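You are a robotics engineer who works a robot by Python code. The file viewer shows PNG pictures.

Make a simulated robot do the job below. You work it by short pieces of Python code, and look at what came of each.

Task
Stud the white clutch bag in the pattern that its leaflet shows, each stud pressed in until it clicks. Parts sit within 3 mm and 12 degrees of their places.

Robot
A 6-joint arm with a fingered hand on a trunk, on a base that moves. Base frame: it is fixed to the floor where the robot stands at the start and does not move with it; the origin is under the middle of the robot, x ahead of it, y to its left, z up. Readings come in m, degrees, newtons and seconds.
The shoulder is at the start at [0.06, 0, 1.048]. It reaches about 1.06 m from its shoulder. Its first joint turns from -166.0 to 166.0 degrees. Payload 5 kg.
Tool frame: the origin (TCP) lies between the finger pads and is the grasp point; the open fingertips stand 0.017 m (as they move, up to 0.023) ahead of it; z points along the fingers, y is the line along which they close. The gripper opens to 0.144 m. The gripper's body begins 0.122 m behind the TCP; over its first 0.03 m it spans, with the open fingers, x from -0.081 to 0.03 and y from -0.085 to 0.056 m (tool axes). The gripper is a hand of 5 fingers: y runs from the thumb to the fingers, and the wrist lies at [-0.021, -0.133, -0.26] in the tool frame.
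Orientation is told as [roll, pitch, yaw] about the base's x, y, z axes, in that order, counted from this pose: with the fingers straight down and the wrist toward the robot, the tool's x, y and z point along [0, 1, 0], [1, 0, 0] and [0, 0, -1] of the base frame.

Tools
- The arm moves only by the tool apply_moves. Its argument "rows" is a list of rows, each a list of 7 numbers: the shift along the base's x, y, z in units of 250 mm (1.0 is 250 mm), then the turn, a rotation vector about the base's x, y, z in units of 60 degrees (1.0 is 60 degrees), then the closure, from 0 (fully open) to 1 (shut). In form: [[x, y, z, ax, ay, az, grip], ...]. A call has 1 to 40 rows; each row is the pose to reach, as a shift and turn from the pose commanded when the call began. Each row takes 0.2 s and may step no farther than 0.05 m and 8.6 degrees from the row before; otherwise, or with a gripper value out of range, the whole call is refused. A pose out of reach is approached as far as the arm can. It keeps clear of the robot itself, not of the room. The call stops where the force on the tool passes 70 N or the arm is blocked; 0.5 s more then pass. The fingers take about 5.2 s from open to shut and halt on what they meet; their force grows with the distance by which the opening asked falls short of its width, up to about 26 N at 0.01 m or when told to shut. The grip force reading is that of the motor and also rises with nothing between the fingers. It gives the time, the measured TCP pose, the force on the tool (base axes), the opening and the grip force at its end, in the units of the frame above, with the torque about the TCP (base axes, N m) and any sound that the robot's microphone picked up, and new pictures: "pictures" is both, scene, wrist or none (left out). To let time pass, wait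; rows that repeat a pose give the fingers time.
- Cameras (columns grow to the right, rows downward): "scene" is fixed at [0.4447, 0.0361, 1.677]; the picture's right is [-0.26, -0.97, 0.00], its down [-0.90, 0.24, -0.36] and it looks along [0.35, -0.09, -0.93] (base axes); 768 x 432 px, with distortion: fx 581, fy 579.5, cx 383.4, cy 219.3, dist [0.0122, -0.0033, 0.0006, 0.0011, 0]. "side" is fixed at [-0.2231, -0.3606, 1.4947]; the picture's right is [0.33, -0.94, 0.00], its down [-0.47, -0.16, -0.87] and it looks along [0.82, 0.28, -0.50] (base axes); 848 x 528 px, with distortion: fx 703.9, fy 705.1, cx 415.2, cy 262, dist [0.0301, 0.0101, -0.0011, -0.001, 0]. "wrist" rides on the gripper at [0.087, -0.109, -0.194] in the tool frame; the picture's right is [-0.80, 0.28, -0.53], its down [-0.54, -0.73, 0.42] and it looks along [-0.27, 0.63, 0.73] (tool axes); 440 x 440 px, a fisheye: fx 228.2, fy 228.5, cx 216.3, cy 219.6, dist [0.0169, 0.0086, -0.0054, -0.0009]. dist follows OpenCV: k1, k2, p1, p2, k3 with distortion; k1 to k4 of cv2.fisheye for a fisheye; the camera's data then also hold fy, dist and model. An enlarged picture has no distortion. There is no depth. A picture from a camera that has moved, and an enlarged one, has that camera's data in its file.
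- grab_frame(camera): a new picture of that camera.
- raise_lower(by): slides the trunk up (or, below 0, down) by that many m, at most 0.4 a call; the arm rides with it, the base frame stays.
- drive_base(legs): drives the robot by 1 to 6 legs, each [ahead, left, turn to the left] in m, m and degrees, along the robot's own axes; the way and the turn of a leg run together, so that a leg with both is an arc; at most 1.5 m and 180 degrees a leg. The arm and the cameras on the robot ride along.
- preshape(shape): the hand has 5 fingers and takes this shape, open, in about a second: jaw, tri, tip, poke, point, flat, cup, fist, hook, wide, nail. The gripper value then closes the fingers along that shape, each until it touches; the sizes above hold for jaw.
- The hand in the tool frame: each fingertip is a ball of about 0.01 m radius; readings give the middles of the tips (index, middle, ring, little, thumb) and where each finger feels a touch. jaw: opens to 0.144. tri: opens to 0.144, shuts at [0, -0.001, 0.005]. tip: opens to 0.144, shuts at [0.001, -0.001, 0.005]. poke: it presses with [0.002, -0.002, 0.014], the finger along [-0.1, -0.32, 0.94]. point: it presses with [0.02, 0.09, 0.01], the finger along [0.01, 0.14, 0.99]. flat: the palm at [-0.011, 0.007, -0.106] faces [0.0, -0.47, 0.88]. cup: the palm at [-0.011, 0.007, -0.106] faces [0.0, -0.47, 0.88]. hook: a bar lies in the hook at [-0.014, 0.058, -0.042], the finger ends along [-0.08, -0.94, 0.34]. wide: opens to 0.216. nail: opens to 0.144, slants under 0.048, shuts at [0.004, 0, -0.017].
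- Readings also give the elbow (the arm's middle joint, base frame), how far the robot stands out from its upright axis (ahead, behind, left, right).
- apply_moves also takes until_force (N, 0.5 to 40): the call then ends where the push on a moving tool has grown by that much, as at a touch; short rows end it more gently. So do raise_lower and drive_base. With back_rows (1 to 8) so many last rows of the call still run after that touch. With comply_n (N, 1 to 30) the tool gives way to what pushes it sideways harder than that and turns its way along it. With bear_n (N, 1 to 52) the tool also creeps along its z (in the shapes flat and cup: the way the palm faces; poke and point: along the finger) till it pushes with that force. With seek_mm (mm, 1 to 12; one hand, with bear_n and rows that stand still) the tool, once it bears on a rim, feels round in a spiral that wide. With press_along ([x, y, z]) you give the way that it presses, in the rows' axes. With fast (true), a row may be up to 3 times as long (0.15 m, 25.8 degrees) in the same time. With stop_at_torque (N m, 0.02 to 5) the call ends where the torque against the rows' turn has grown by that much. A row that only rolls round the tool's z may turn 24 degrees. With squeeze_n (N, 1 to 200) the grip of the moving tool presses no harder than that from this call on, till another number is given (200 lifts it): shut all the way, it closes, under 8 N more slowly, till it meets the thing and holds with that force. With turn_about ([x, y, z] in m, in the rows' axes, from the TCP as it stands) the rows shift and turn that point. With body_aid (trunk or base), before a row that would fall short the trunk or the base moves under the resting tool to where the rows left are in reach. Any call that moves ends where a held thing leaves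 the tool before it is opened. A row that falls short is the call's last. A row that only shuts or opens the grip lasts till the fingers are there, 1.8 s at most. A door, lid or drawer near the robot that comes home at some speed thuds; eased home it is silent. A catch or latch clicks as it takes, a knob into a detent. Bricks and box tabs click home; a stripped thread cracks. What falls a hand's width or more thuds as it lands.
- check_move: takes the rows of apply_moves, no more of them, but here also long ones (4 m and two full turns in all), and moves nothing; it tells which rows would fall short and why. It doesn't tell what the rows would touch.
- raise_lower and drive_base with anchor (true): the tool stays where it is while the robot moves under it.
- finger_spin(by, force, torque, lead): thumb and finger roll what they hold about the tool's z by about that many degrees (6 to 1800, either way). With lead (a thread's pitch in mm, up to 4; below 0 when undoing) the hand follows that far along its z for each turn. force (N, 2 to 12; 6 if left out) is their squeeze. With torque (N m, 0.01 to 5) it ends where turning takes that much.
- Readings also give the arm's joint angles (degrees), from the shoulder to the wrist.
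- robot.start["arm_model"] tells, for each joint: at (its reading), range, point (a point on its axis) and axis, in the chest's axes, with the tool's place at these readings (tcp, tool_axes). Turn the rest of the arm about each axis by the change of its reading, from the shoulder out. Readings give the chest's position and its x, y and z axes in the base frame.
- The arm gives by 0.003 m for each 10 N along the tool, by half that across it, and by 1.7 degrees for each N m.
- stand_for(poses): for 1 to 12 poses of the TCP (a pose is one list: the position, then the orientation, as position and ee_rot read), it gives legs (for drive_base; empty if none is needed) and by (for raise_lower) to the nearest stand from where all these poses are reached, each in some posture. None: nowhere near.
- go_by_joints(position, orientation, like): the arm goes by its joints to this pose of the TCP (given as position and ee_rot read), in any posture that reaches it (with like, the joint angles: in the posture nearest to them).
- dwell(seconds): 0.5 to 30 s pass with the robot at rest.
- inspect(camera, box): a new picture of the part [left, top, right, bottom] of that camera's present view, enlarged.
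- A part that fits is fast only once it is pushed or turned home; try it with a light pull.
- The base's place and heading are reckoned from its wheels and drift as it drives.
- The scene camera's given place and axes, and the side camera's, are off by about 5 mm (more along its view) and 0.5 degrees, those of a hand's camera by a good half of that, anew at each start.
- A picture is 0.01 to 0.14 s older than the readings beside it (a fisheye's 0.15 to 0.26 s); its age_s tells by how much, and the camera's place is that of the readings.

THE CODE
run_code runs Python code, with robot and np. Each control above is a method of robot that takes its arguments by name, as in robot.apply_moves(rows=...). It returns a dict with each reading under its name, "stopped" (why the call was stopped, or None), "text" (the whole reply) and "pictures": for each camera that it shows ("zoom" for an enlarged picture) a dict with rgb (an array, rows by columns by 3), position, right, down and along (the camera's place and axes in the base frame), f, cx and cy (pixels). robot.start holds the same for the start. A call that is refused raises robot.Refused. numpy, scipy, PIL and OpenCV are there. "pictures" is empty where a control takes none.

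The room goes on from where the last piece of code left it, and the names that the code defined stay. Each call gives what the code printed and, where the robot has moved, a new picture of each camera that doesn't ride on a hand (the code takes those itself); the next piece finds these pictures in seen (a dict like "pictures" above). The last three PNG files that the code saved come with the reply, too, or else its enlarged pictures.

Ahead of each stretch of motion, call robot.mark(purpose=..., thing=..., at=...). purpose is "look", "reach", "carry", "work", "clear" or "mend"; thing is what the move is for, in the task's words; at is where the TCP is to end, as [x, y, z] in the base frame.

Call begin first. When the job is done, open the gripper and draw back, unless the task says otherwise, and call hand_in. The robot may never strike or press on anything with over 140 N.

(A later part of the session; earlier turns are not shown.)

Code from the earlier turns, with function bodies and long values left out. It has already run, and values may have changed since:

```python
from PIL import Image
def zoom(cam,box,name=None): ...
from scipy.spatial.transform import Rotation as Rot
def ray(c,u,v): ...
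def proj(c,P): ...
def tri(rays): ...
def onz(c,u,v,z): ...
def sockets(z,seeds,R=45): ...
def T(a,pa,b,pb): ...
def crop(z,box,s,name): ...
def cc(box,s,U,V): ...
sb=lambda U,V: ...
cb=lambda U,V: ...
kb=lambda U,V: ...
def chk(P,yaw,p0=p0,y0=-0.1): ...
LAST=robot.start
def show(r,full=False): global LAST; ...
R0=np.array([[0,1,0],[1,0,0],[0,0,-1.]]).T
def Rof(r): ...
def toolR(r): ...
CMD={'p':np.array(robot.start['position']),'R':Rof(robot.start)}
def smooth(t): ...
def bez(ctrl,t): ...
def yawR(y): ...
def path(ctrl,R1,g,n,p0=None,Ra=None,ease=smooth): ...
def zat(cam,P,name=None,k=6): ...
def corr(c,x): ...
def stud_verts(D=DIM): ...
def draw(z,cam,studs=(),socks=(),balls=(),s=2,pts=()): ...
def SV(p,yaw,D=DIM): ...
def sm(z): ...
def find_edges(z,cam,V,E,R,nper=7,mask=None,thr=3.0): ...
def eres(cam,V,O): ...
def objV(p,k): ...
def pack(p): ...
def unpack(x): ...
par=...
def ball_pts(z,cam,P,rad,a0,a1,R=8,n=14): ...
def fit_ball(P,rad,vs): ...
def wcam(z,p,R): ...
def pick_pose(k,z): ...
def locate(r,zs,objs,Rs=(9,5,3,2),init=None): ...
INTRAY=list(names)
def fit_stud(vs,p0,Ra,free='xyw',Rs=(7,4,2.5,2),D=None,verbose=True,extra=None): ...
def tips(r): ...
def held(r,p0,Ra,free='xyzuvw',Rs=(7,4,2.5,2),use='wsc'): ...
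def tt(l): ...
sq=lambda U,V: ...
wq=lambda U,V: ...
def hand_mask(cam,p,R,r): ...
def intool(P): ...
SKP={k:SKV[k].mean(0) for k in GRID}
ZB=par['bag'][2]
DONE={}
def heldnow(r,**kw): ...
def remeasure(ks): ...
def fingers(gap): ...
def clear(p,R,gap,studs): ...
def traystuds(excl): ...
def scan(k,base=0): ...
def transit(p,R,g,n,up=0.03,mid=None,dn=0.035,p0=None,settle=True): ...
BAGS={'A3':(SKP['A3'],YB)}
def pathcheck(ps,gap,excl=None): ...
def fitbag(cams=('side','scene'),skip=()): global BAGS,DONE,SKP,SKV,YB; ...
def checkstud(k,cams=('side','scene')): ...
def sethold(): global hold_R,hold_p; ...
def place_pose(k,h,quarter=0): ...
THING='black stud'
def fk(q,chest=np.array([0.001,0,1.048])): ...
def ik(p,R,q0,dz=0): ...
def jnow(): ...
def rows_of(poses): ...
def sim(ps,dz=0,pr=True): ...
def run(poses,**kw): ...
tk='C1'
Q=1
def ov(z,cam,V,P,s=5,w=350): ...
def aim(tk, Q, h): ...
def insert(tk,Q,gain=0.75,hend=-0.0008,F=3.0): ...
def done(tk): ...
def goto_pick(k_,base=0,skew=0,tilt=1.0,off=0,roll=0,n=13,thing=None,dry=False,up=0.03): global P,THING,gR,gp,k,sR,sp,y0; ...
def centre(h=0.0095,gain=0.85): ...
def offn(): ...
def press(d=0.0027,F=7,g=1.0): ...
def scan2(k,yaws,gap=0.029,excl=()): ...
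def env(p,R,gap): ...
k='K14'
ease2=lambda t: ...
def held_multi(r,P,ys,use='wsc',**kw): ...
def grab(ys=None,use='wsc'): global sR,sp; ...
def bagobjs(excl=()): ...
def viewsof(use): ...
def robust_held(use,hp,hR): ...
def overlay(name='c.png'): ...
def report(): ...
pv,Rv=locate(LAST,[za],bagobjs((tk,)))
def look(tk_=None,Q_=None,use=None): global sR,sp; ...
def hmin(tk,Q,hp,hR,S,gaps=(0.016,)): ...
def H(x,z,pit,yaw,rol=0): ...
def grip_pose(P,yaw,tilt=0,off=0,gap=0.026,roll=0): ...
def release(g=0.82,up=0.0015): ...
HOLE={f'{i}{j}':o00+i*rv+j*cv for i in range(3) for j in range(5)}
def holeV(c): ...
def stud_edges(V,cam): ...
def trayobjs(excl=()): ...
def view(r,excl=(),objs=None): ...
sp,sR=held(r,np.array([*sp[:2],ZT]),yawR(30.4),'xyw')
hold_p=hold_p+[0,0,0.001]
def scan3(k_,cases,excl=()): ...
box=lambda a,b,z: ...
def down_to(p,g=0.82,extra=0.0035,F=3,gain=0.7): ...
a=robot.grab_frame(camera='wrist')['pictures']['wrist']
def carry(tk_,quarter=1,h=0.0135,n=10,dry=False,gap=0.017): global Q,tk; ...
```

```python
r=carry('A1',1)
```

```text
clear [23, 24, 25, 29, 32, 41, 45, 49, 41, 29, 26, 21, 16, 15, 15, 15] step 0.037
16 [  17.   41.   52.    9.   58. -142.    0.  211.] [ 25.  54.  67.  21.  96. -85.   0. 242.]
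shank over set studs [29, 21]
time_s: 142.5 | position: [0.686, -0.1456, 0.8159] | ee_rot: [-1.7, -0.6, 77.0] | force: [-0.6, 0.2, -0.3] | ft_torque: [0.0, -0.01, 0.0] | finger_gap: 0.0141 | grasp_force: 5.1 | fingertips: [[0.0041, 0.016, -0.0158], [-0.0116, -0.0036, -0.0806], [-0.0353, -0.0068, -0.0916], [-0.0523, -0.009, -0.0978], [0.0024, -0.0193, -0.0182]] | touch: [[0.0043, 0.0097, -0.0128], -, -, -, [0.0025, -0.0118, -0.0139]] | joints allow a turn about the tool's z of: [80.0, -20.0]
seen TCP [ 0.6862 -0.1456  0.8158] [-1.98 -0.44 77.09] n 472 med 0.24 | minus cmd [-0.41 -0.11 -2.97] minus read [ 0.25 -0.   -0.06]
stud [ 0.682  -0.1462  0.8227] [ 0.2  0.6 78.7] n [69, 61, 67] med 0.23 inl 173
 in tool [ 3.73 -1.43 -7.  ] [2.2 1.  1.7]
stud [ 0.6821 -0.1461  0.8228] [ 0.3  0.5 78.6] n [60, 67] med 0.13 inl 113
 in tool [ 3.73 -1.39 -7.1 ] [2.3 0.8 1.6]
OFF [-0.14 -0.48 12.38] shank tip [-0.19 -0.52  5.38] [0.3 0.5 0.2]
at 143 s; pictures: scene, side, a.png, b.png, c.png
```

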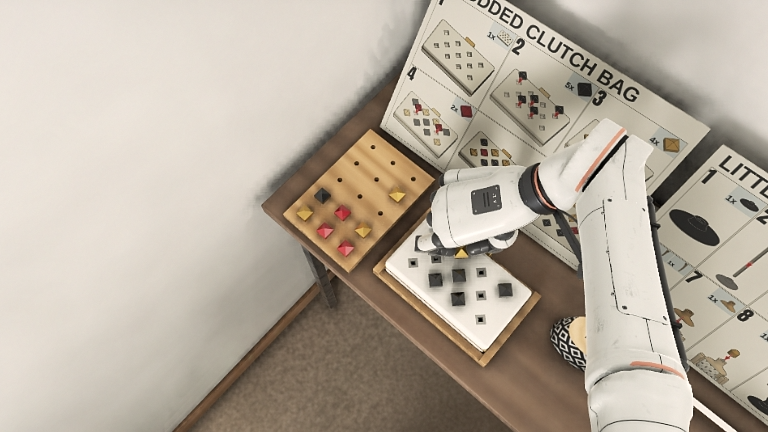

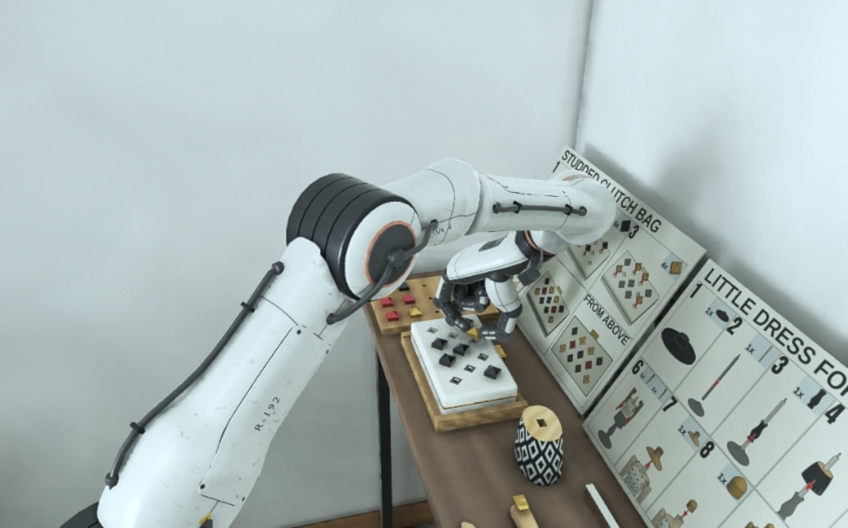

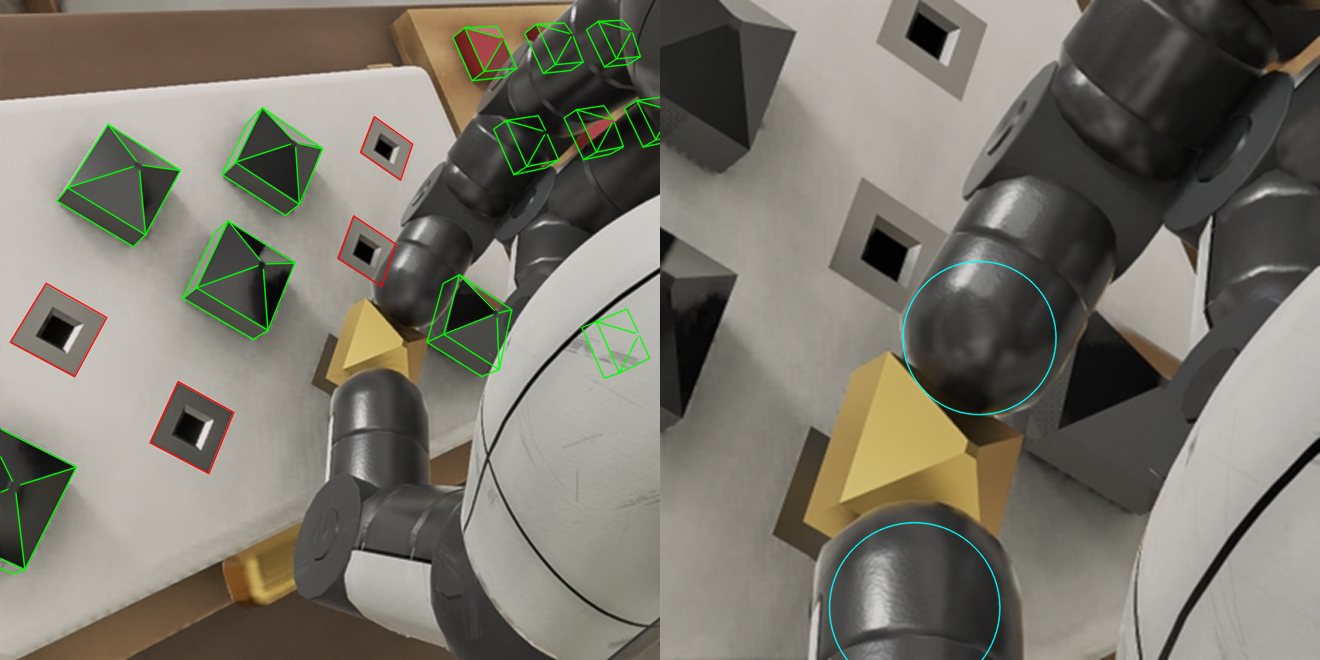

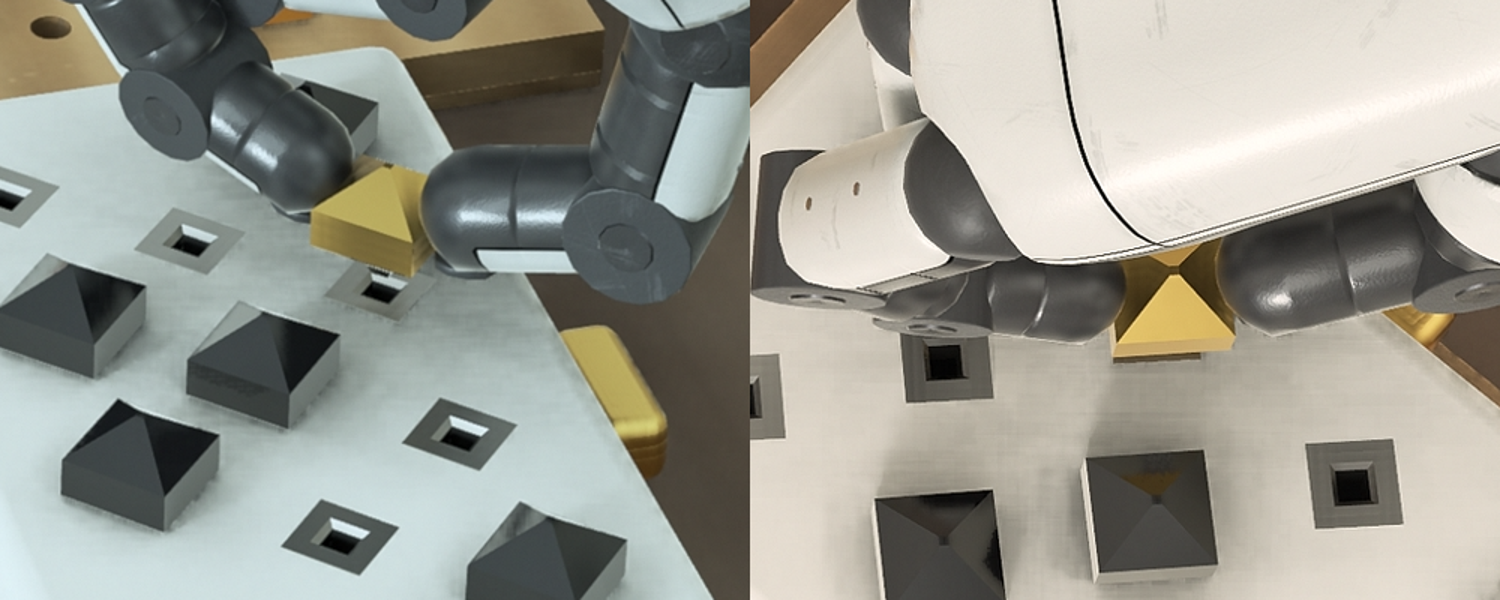

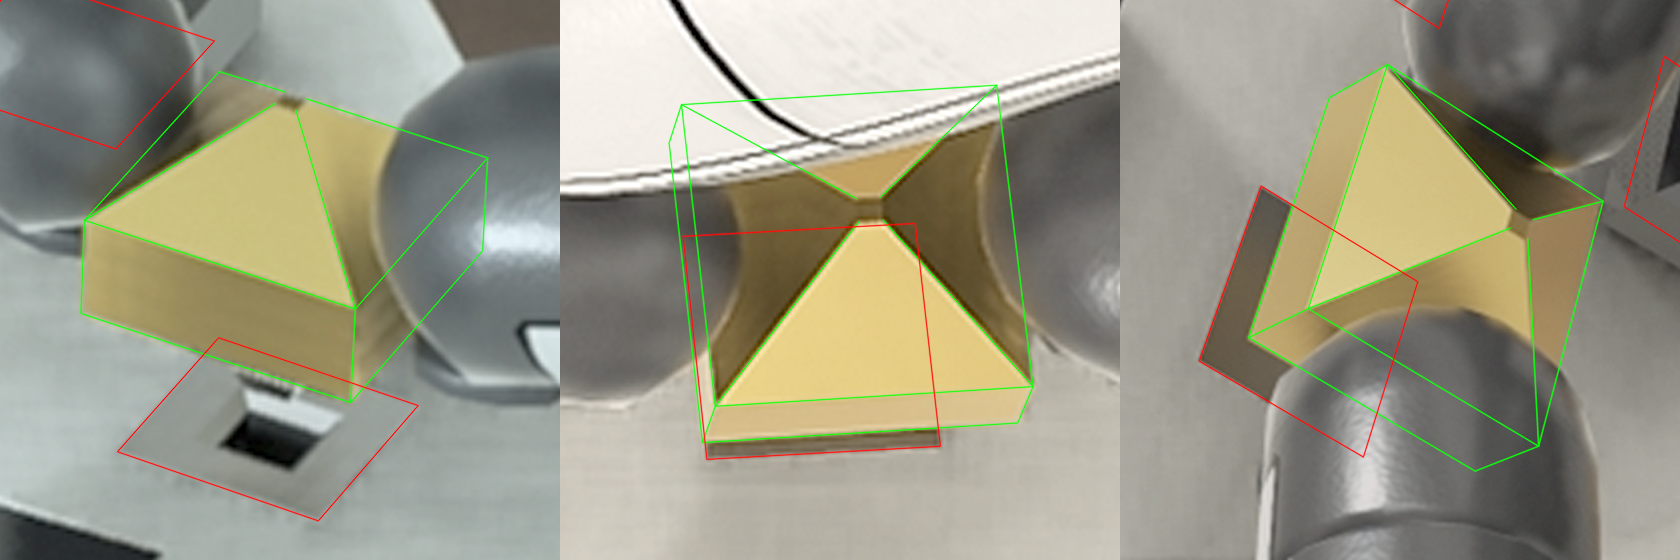

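```python
def push_in(gain=0.6,F=4.5):
    robot.mark(purpose='work',thing=THING,at=[float(x) for x in pv+SKP[tk]-sp])
    r=insert(tk,Q,gain=gain,F=F); look(); return r
r=push_in()
```

```text
time_s: 145.0 | position: [0.6874, -0.1453, 0.8077] | ee_rot: [-1.7, -0.5, 77.0] | force: [2.0, 0.6, 1.4] | ft_torque: [-0.02, 0.08, -0.02] | finger_gap: 0.0133 | grasp_force: 4.9 | fingertips: [[0.0041, 0.0157, -0.0149], [-0.0116, -0.0036, -0.0806], [-0.0353, -0.0068, -0.0916], [-0.0523, -0.009, -0.0978], [0.0041, -0.0191, -0.0183]] | touch: [[0.0037, 0.0087, -0.0103], -, -, -, [0.0012, -0.0118, -0.0084]] | joints allow a turn about the tool's z of: [80.0, -30.0] | heard: snap | stopped in row 9: the force on the tool changed by as much as was asked; the commanded pose now lies on the row's line, as far along as the tool got
seen TCP [ 0.6864 -0.1454  0.8061] [-1.94 -0.38 77.07] n 466 med 0.23 | minus cmd [-0.96 -0.09 -1.58] minus read [-0.96 -0.09 -1.58]
stud [ 0.6821 -0.1456  0.8109] [ 0.  -0.1 77.9] n [61, 59, 65] med 0.27 inl 167
 in tool [ 4.   -1.18 -4.9 ] [2.  0.2 0.8]
stud [ 0.6822 -0.1456  0.8108] [ 0.3 -0.4 77.7] n [59, 66] med 0.18 inl 109
 in tool [ 3.96 -1.17 -4.86] [ 2.2 -0.   0.6]
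OFF [-0.04  0.    0.42] shank tip [-0.07  0.06 -6.57] [ 0.3 -0.4 -0.7]
at 145 s; pictures: scene, side, a.png, b.png, c.png
```

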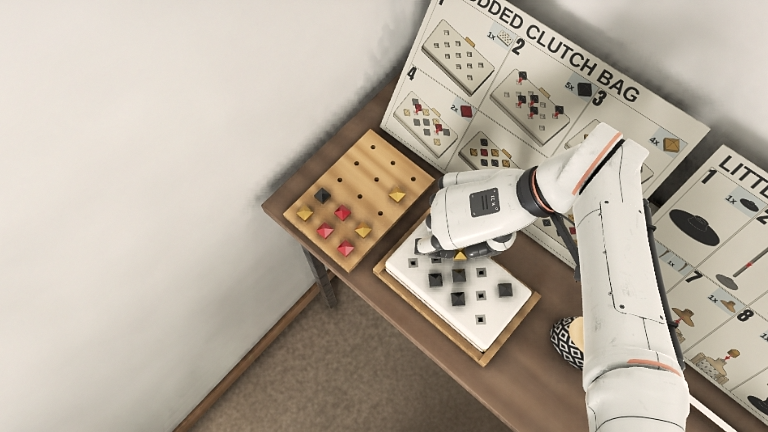

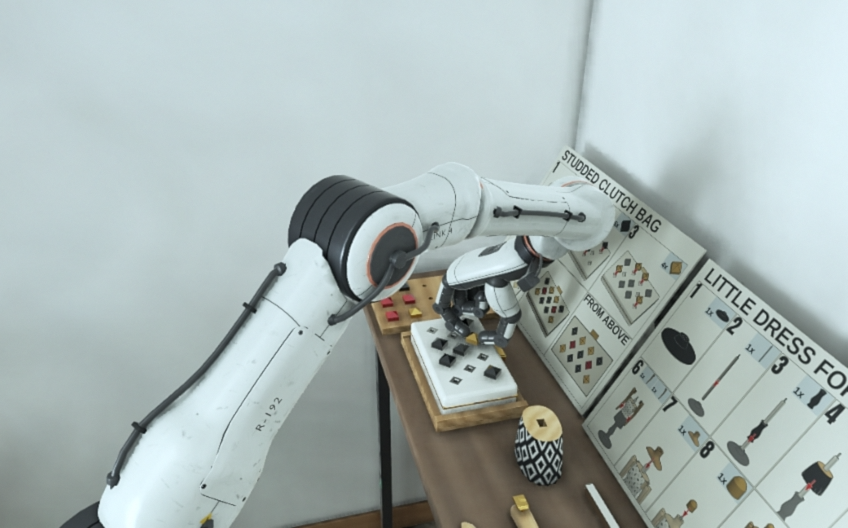

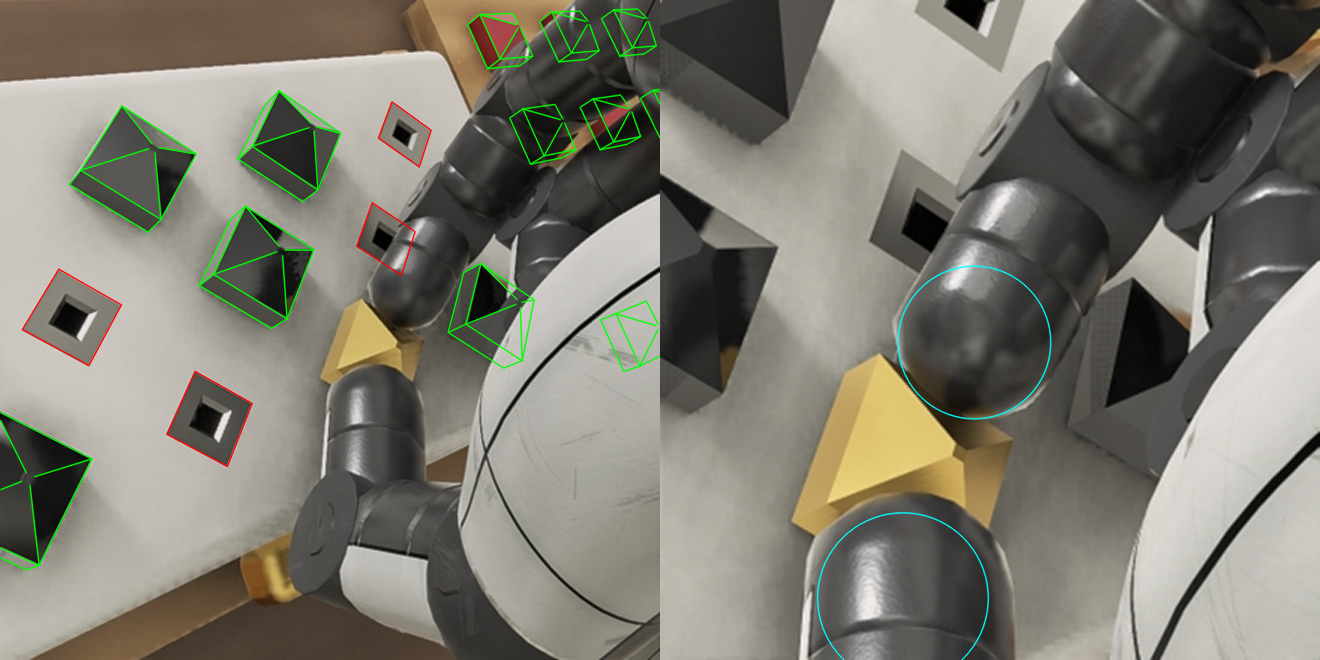

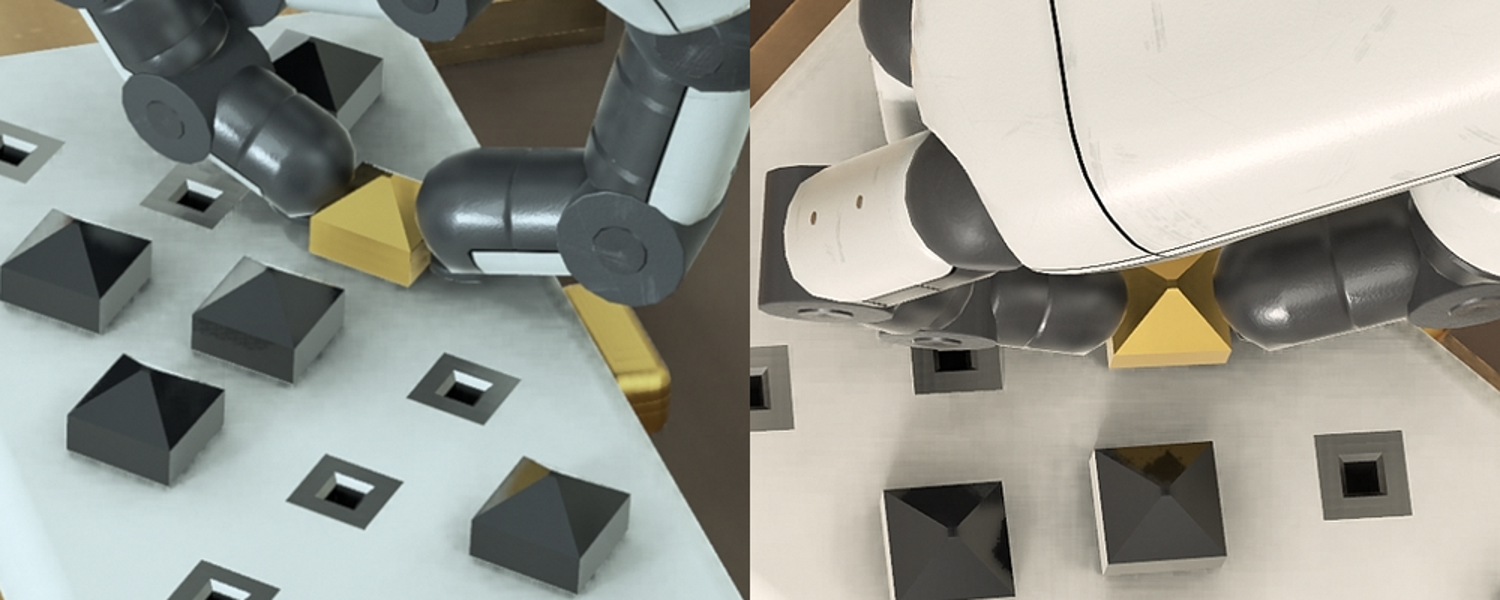

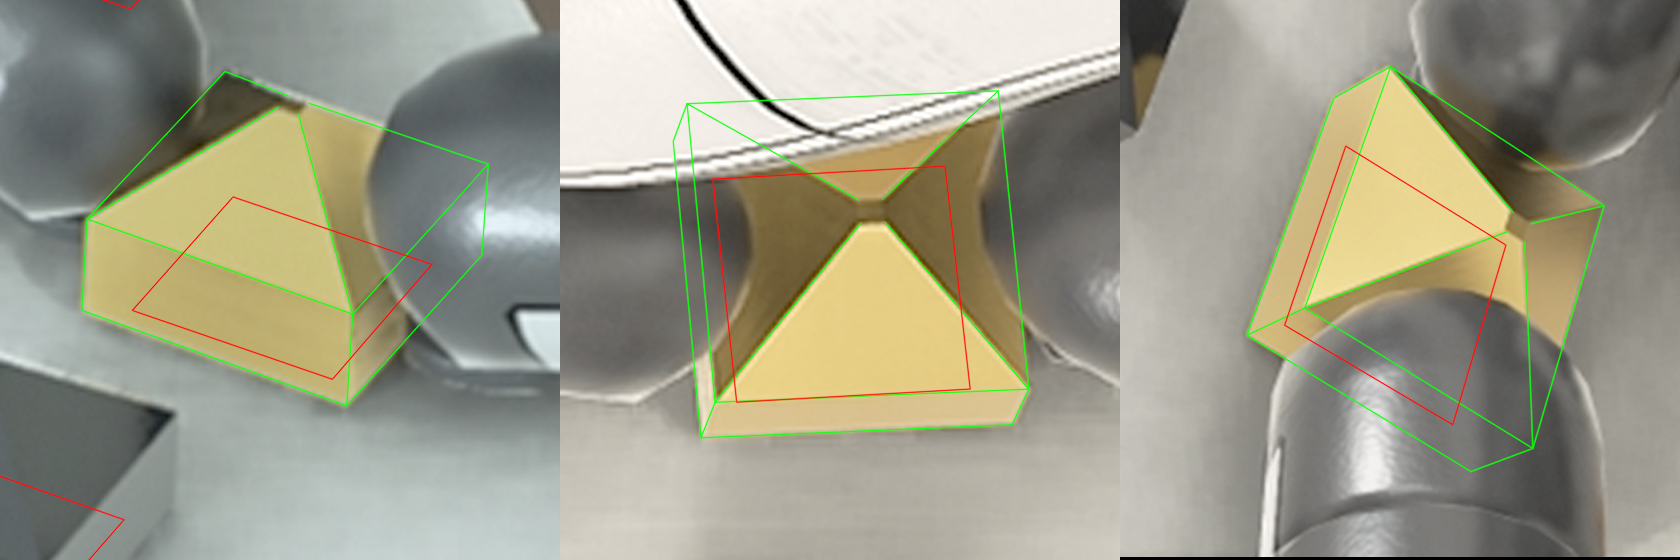

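```python
done('A1')
remeasure(['G23','G21','G00','R10','R11','R20','K01'])
y=np.degrees(par['G23'][2])
scan3('G23',[(round(y-90+s,1),1,0,0) for s in (0,3,6)]+[(round(y+s,1),1,0,0) for s in (-6,-3,0,3,6)])
```

```text
G23 [0.1 0.1] 33.5 114
G21 [-0.  0.] 33.4 177
G00 [-0. -0.] 33.4 116
R10 [0. 0.] 33.5 174
R11 [-0.  0.] 33.5 171
R20 [-0. -0.] 33.4 178
K01 [ 0. -0.] 33.4 149
G23 (np.float64(-56.5), 1, 0, 0) 10.9 {'leaf': 38, 'bag': 14, 'frame': 28, 'wall': 72, 'camleaf': 243} [ -1.  45.  72. -59.  58.  67.] 0.0
G23 (np.float64(-53.5), 1, 0, 0) 11.1 {'leaf': 38, 'bag': 16, 'frame': 28, 'wall': 78, 'camleaf': 247} [ -1.  44.  74. -58.  55.  66.] 0.0
G23 (np.float64(-50.5), 1, 0, 0) 11.6 {'leaf': 38, 'bag': 16, 'frame': 29, 'wall': 84, 'camleaf': 250} [ -1.  43.  75. -57.  52.  64.] 0.0
G23 (np.float64(27.5), 1, 0, 0) 62.1 {'leaf': 38, 'bag': -3, 'frame': -1, 'wall': 110, 'camleaf': 234} [ 15.  46.  70.  27.  48. -79.] 0.0
G23 (np.float64(30.5), 1, 0, 0) 63.1 {'leaf': 38, 'bag': -3, 'frame': -1, 'wall': 110, 'camleaf': 229} [ 15.  47.  68.  26.  51. -83.] 0.0
G23 (np.float64(33.5), 1, 0, 0) 64.0 {'leaf': 38, 'bag': -2, 'frame': -1, 'wall': 110, 'camleaf': 225} [ 15.  48.  66.  26.  54. -86.] 0.0
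G23 (np.float64(36.5), 1, 0, 0) 63.8 {'leaf': 38, 'bag': -2, 'frame': -1, 'wall': 110, 'camleaf': 220} [ 16.  49.  64.  25.  57. -90.] 0.0
G23 (np.float64(39.5), 1, 0, 0) 62.2 {'leaf': 38, 'bag': -1, 'frame': -1, 'wall': 110, 'camleaf': 214} [ 16.  51.  62.  24.  60. -93.] 0.0
at 145 s; pictures: 431_zoom.png, 432_zoom.png, 433_zoom.png
```

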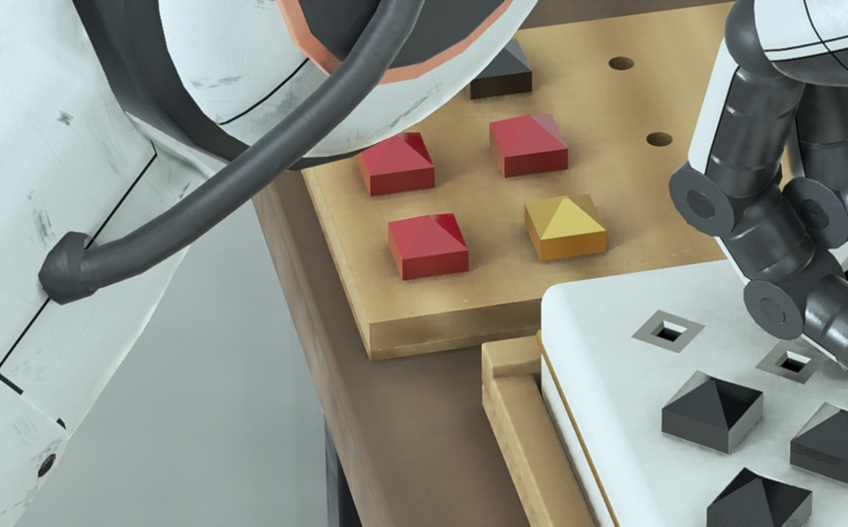

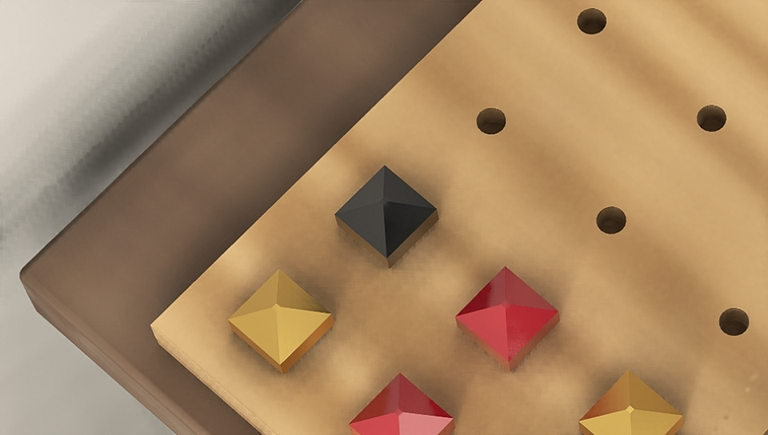

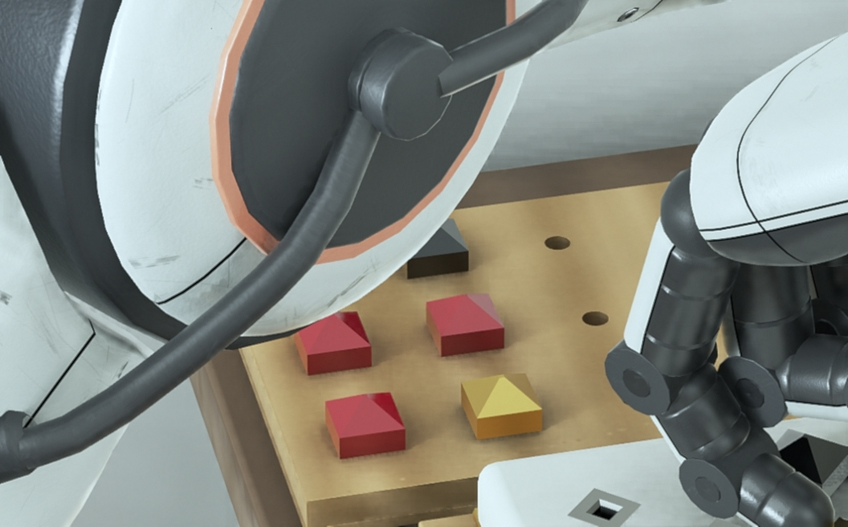

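```python
r=release(up=0.002)
goto_pick('G23',base=-90,skew=2,n=11,thing='gold stud',dry=True)
```

```text
time_s: 147.0 | position: [0.6856, -0.1451, 0.8096] | ee_rot: [-1.7, -0.6, 77.0] | force: [0.4, -0.2, -1.1] | ft_torque: [-0.03, -0.01, -0.03] | finger_gap: 0.0263 | grasp_force: 0.1 | fingertips: [[0.0029, 0.0247, -0.0153], [-0.0116, -0.0048, -0.0673], [-0.0363, -0.01, -0.0794], [-0.0518, -0.0109, -0.0882], [0.0037, -0.0249, -0.0185]] | joints allow a turn about the tool's z of: [80.0, -30.0]
grip clearance {}
clear [5, 6, 7, 9, 11, 14, 18, 21, 24, 27, 30, 33, 37, 41, 41, 39, 39, 40, 42, 40, 39, 37, 37, 33, 27, 22, 17, 12, 9, 7, 5, 5, 4, 4] step 0.012
[  -1.   26.   67.  -58.   30. -142.    0.  213.] [ 25.  44.  90.  26.  95.  66.   0. 392.]
at 147 s; pictures: scene, side
```

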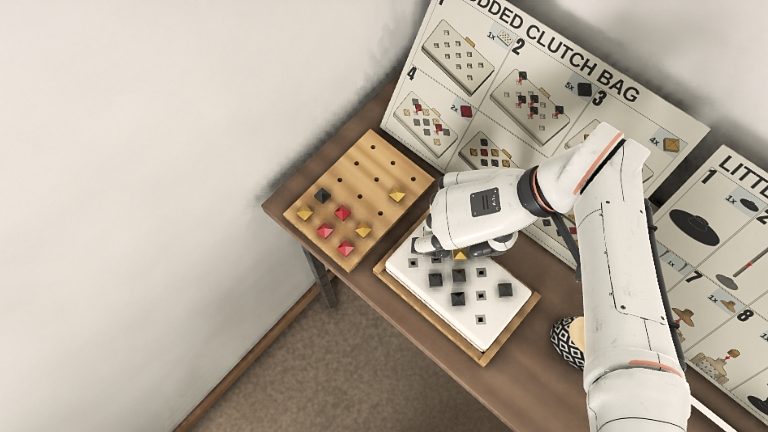

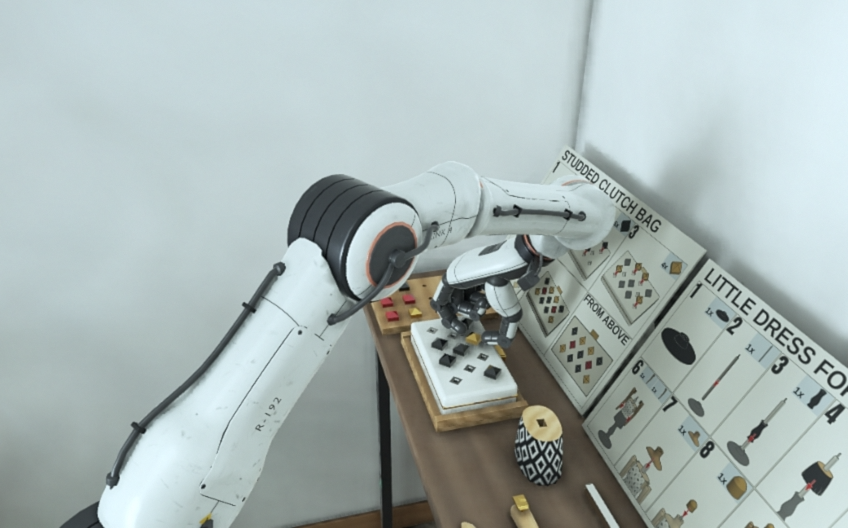

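```python
def trap(t,a=0.18):
    t=np.clip(t,0,1); v=1/(1-a)
    return v*t*t/(2*a) if t<a else (1-v*(1-t)**2/(2*a) if t>1-a else v*(t-a/2))
def transit(p,R,g,n,up=0.03,mid=None,dn=0.035,p0=None,settle=True):
    a=CMD['p'] if p0 is None else p0
    m=(a+p)/2; m[2]=mid or 0.885
    ea=min(0.45,4.0/n)
    ps=path([a+[0,0,up],a+[0,0,up*2],m,p+[0,0,dn*2],p+[0,0,dn*0.7],p],R,g,n,p0=a,ease=lambda t:trap(t,ea))
    Ra=CMD['R']; dv=(R*Ra.inv()).as_rotvec()
    i0,i1=2.0,n-2.0
    ps=[(x[0],Rot.from_rotvec(dv*trap((i+1-i0)/(i1-i0),min(0.4,2.5/(i1-i0))))*Ra,g) for i,x in enumerate(ps)]
    if settle: ps.append(ps[-1])
    return ps
goto_pick('G23',base=-90,skew=2,n=11,thing='gold stud',dry=True,up=0.04)
```

```text
grip clearance {}
clear [5, 7, 12, 19, 26, 33, 38, 43, 48, 49, 46, 44, 43, 43, 39, 35, 32, 28, 20, 12, 7, 5, 4, 4] step 0.015
[  -1.   26.   67.  -58.   30. -142.    0.  214.] [ 25.  44.  89.  25.  95.  66.   0. 385.]
at 147 s; pictures: none, as the robot has not moved
```

```python
r=goto_pick('G23',base=-90,skew=2,n=11,thing='gold stud',up=0.04)
```

```text
grip clearance {}
clear [5, 7, 12, 19, 26, 33, 38, 43, 48, 49, 46, 44, 43, 43, 39, 35, 32, 28, 20, 12, 7, 5, 4, 4] step 0.015
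[  -1.   26.   67.  -58.   30. -142.    0.  214.] [ 25.  44.  89.  25.  95.  66.   0. 385.]
time_s: 151.9 | position: [0.8133, -0.0863, 0.773] | ee_rot: [-0.2, -1.3, -54.5] | force: [0.3, 0.2, 0.7] | ft_torque: [0.01, -0.03, -0.05] | finger_gap: 0.0263 | grasp_force: 0.1 | fingertips: [[0.0029, 0.0247, -0.0153], [-0.0116, -0.0048, -0.0673], [-0.0363, -0.01, -0.0794], [-0.0518, -0.0109, -0.0882], [0.0037, -0.0249, -0.0185]] | joints allow a turn about the tool's z of: [40.0, -40.0]
seen TCP [ 0.8138 -0.0862  0.7715] [  0.08  -1.35 -54.59] n 161 med 0.14 | minus cmd [-0.83  0.66 -1.06] minus read [ 0.52  0.08 -1.46]
stud [ 0.8168 -0.0838  0.7745] [  0.    0.  -56.6] n [87, 77, 16] med 0.15 inl 167
 in tool [ 3.83 -0.21 -2.94] [-0.1  1.3 -2. ]
want-seen [ 1.3 -0.4 -3.9]
at 152 s; pictures: scene, side, a.png, b.png
```

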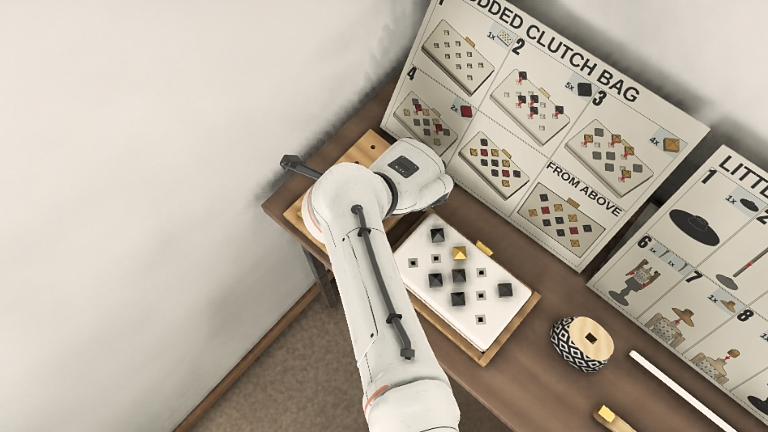

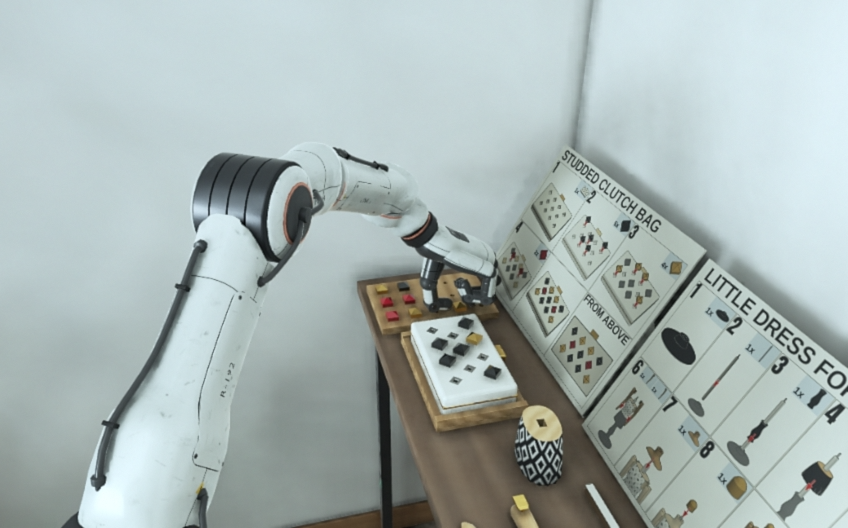

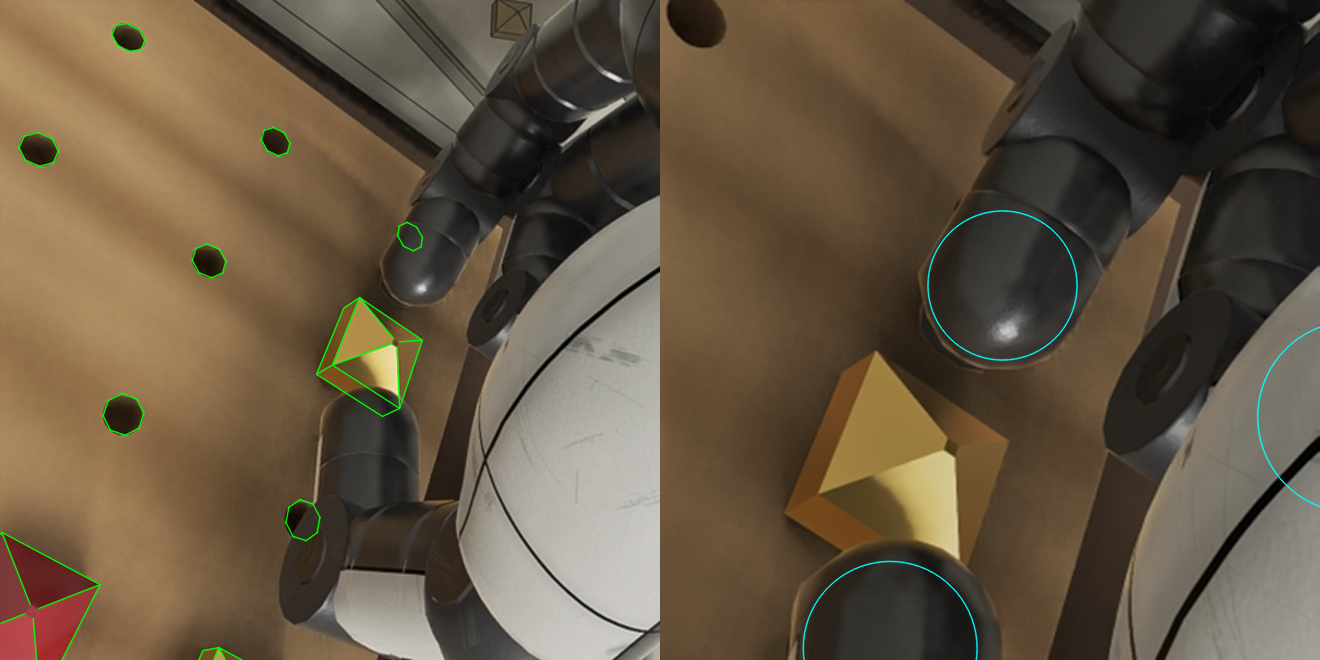

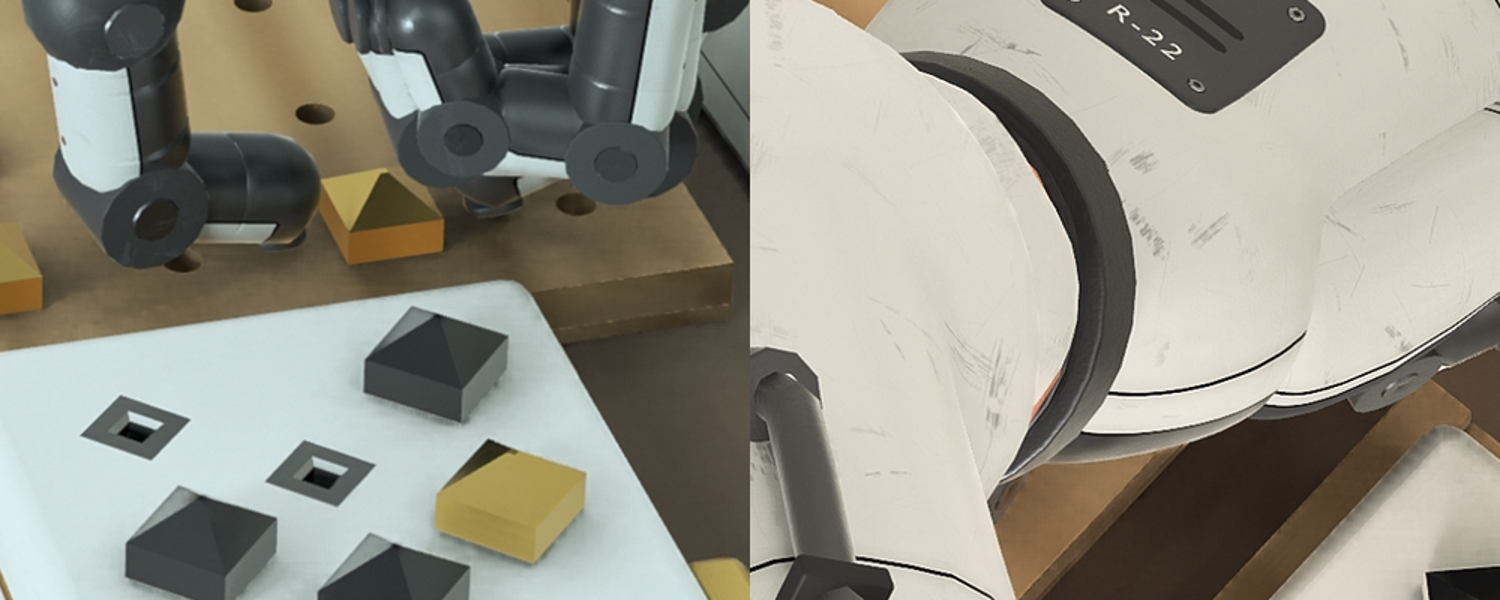

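```python
fitbag(); checkstud('A1')
r=grab(use='ws')
zz=zoom('scene',[440,120,640,265],'c.png')
carry('A2',0,dry=True)
```

```text
bag moved [-0.  0.] -0.0 n 460 med 0.12
A1 off mm [-0.06 -0.03  0.45] [-0.2  0.1 -0.7] 185
time_s: 153.5 | position: [0.8149, -0.0867, 0.7688] | ee_rot: [-0.2, -1.3, -54.5] | force: [0.4, 0.4, 1.2] | ft_torque: [-0.01, 0.03, -0.01] | finger_gap: 0.0269 | grasp_force: 0.0 | fingertips: [[0.0035, 0.0242, -0.0161], [-0.0116, -0.0048, -0.0673], [-0.0363, -0.01, -0.0794], [-0.0518, -0.0109, -0.0882], [0.0037, -0.0249, -0.0185]] | touch: [[0.0077, 0.0179, -0.0045], -, -, -, -] | joints allow a turn about the tool's z of: [40.0, -40.0] | stopped in row 5: the force on the tool changed by as much as was asked; the commanded pose now lies on the row's line, as far along as the tool got
time_s: 155.5 | position: [0.8134, -0.0856, 0.7678] | ee_rot: [-0.2, -1.3, -54.5] | force: [-0.9, -1.1, 4.4] | ft_torque: [0.02, -0.01, 0.0] | finger_gap: 0.015 | grasp_force: 4.7 | fingertips: [[0.0037, 0.0167, -0.0168], [-0.011, -0.0042, -0.0803], [-0.0357, -0.008, -0.0893], [-0.0515, -0.0084, -0.098], [0.0034, -0.0203, -0.0177]] | touch: [[0.007, 0.0087, -0.0112], -, -, -, [0.0024, -0.011, -0.013]] | joints allow a turn about the tool's z of: [40.0, -40.0]
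seen TCP [ 0.8146 -0.0858  0.7678] [ -0.24  -1.27 -54.57] n 103 med 0.14 | minus cmd [ 1.2  -0.16  0.03] minus read [ 1.2  -0.16  0.03]
stud [ 0.8158 -0.0833  0.7747] [ -0.1   0.3 -54.3] n [75, 58] med 0.22 inl 119
 in tool [ 2.37 -1.18 -6.94] [0.2 1.6 0.3]
clear [15, 17, 20, 25, 36, 43, 41, 37, 38, 32, 28, 22, 16, 15, 14, 14] step 0.044
16 [ -1.  12.  72. -58.  19. -30.   0. 375.] [ 20.  44. 113.  14.  58.  66.   0. 416.]
shank over set studs [29, 29, 20]
[[ 0.8138 -0.0858  0.7703]
 [ 0.814  -0.0859  0.7738]
 [ 0.814  -0.0859  0.7788]
 [ 0.8138 -0.086   0.7894]
 [ 0.8109 -0.0875  0.8061]
 [ 0.7992 -0.0935  0.8261]
 [ 0.7735 -0.1068  0.8445]
 [ 0.736  -0.1262  0.8552]
 [ 0.6968 -0.1464  0.8553]
 [ 0.6671 -0.1617  0.8468]
 [ 0.6515 -0.1698  0.8353]
 [ 0.6466 -0.1723  0.8257]
 [ 0.6459 -0.1727  0.82  ]
 [ 0.6459 -0.1727  0.8185]
 [ 0.6459 -0.1727  0.8183]
 [ 0.6459 -0.1727  0.8182]]
at 156 s; pictures: scene, side, a.png, b.png, c.png
```

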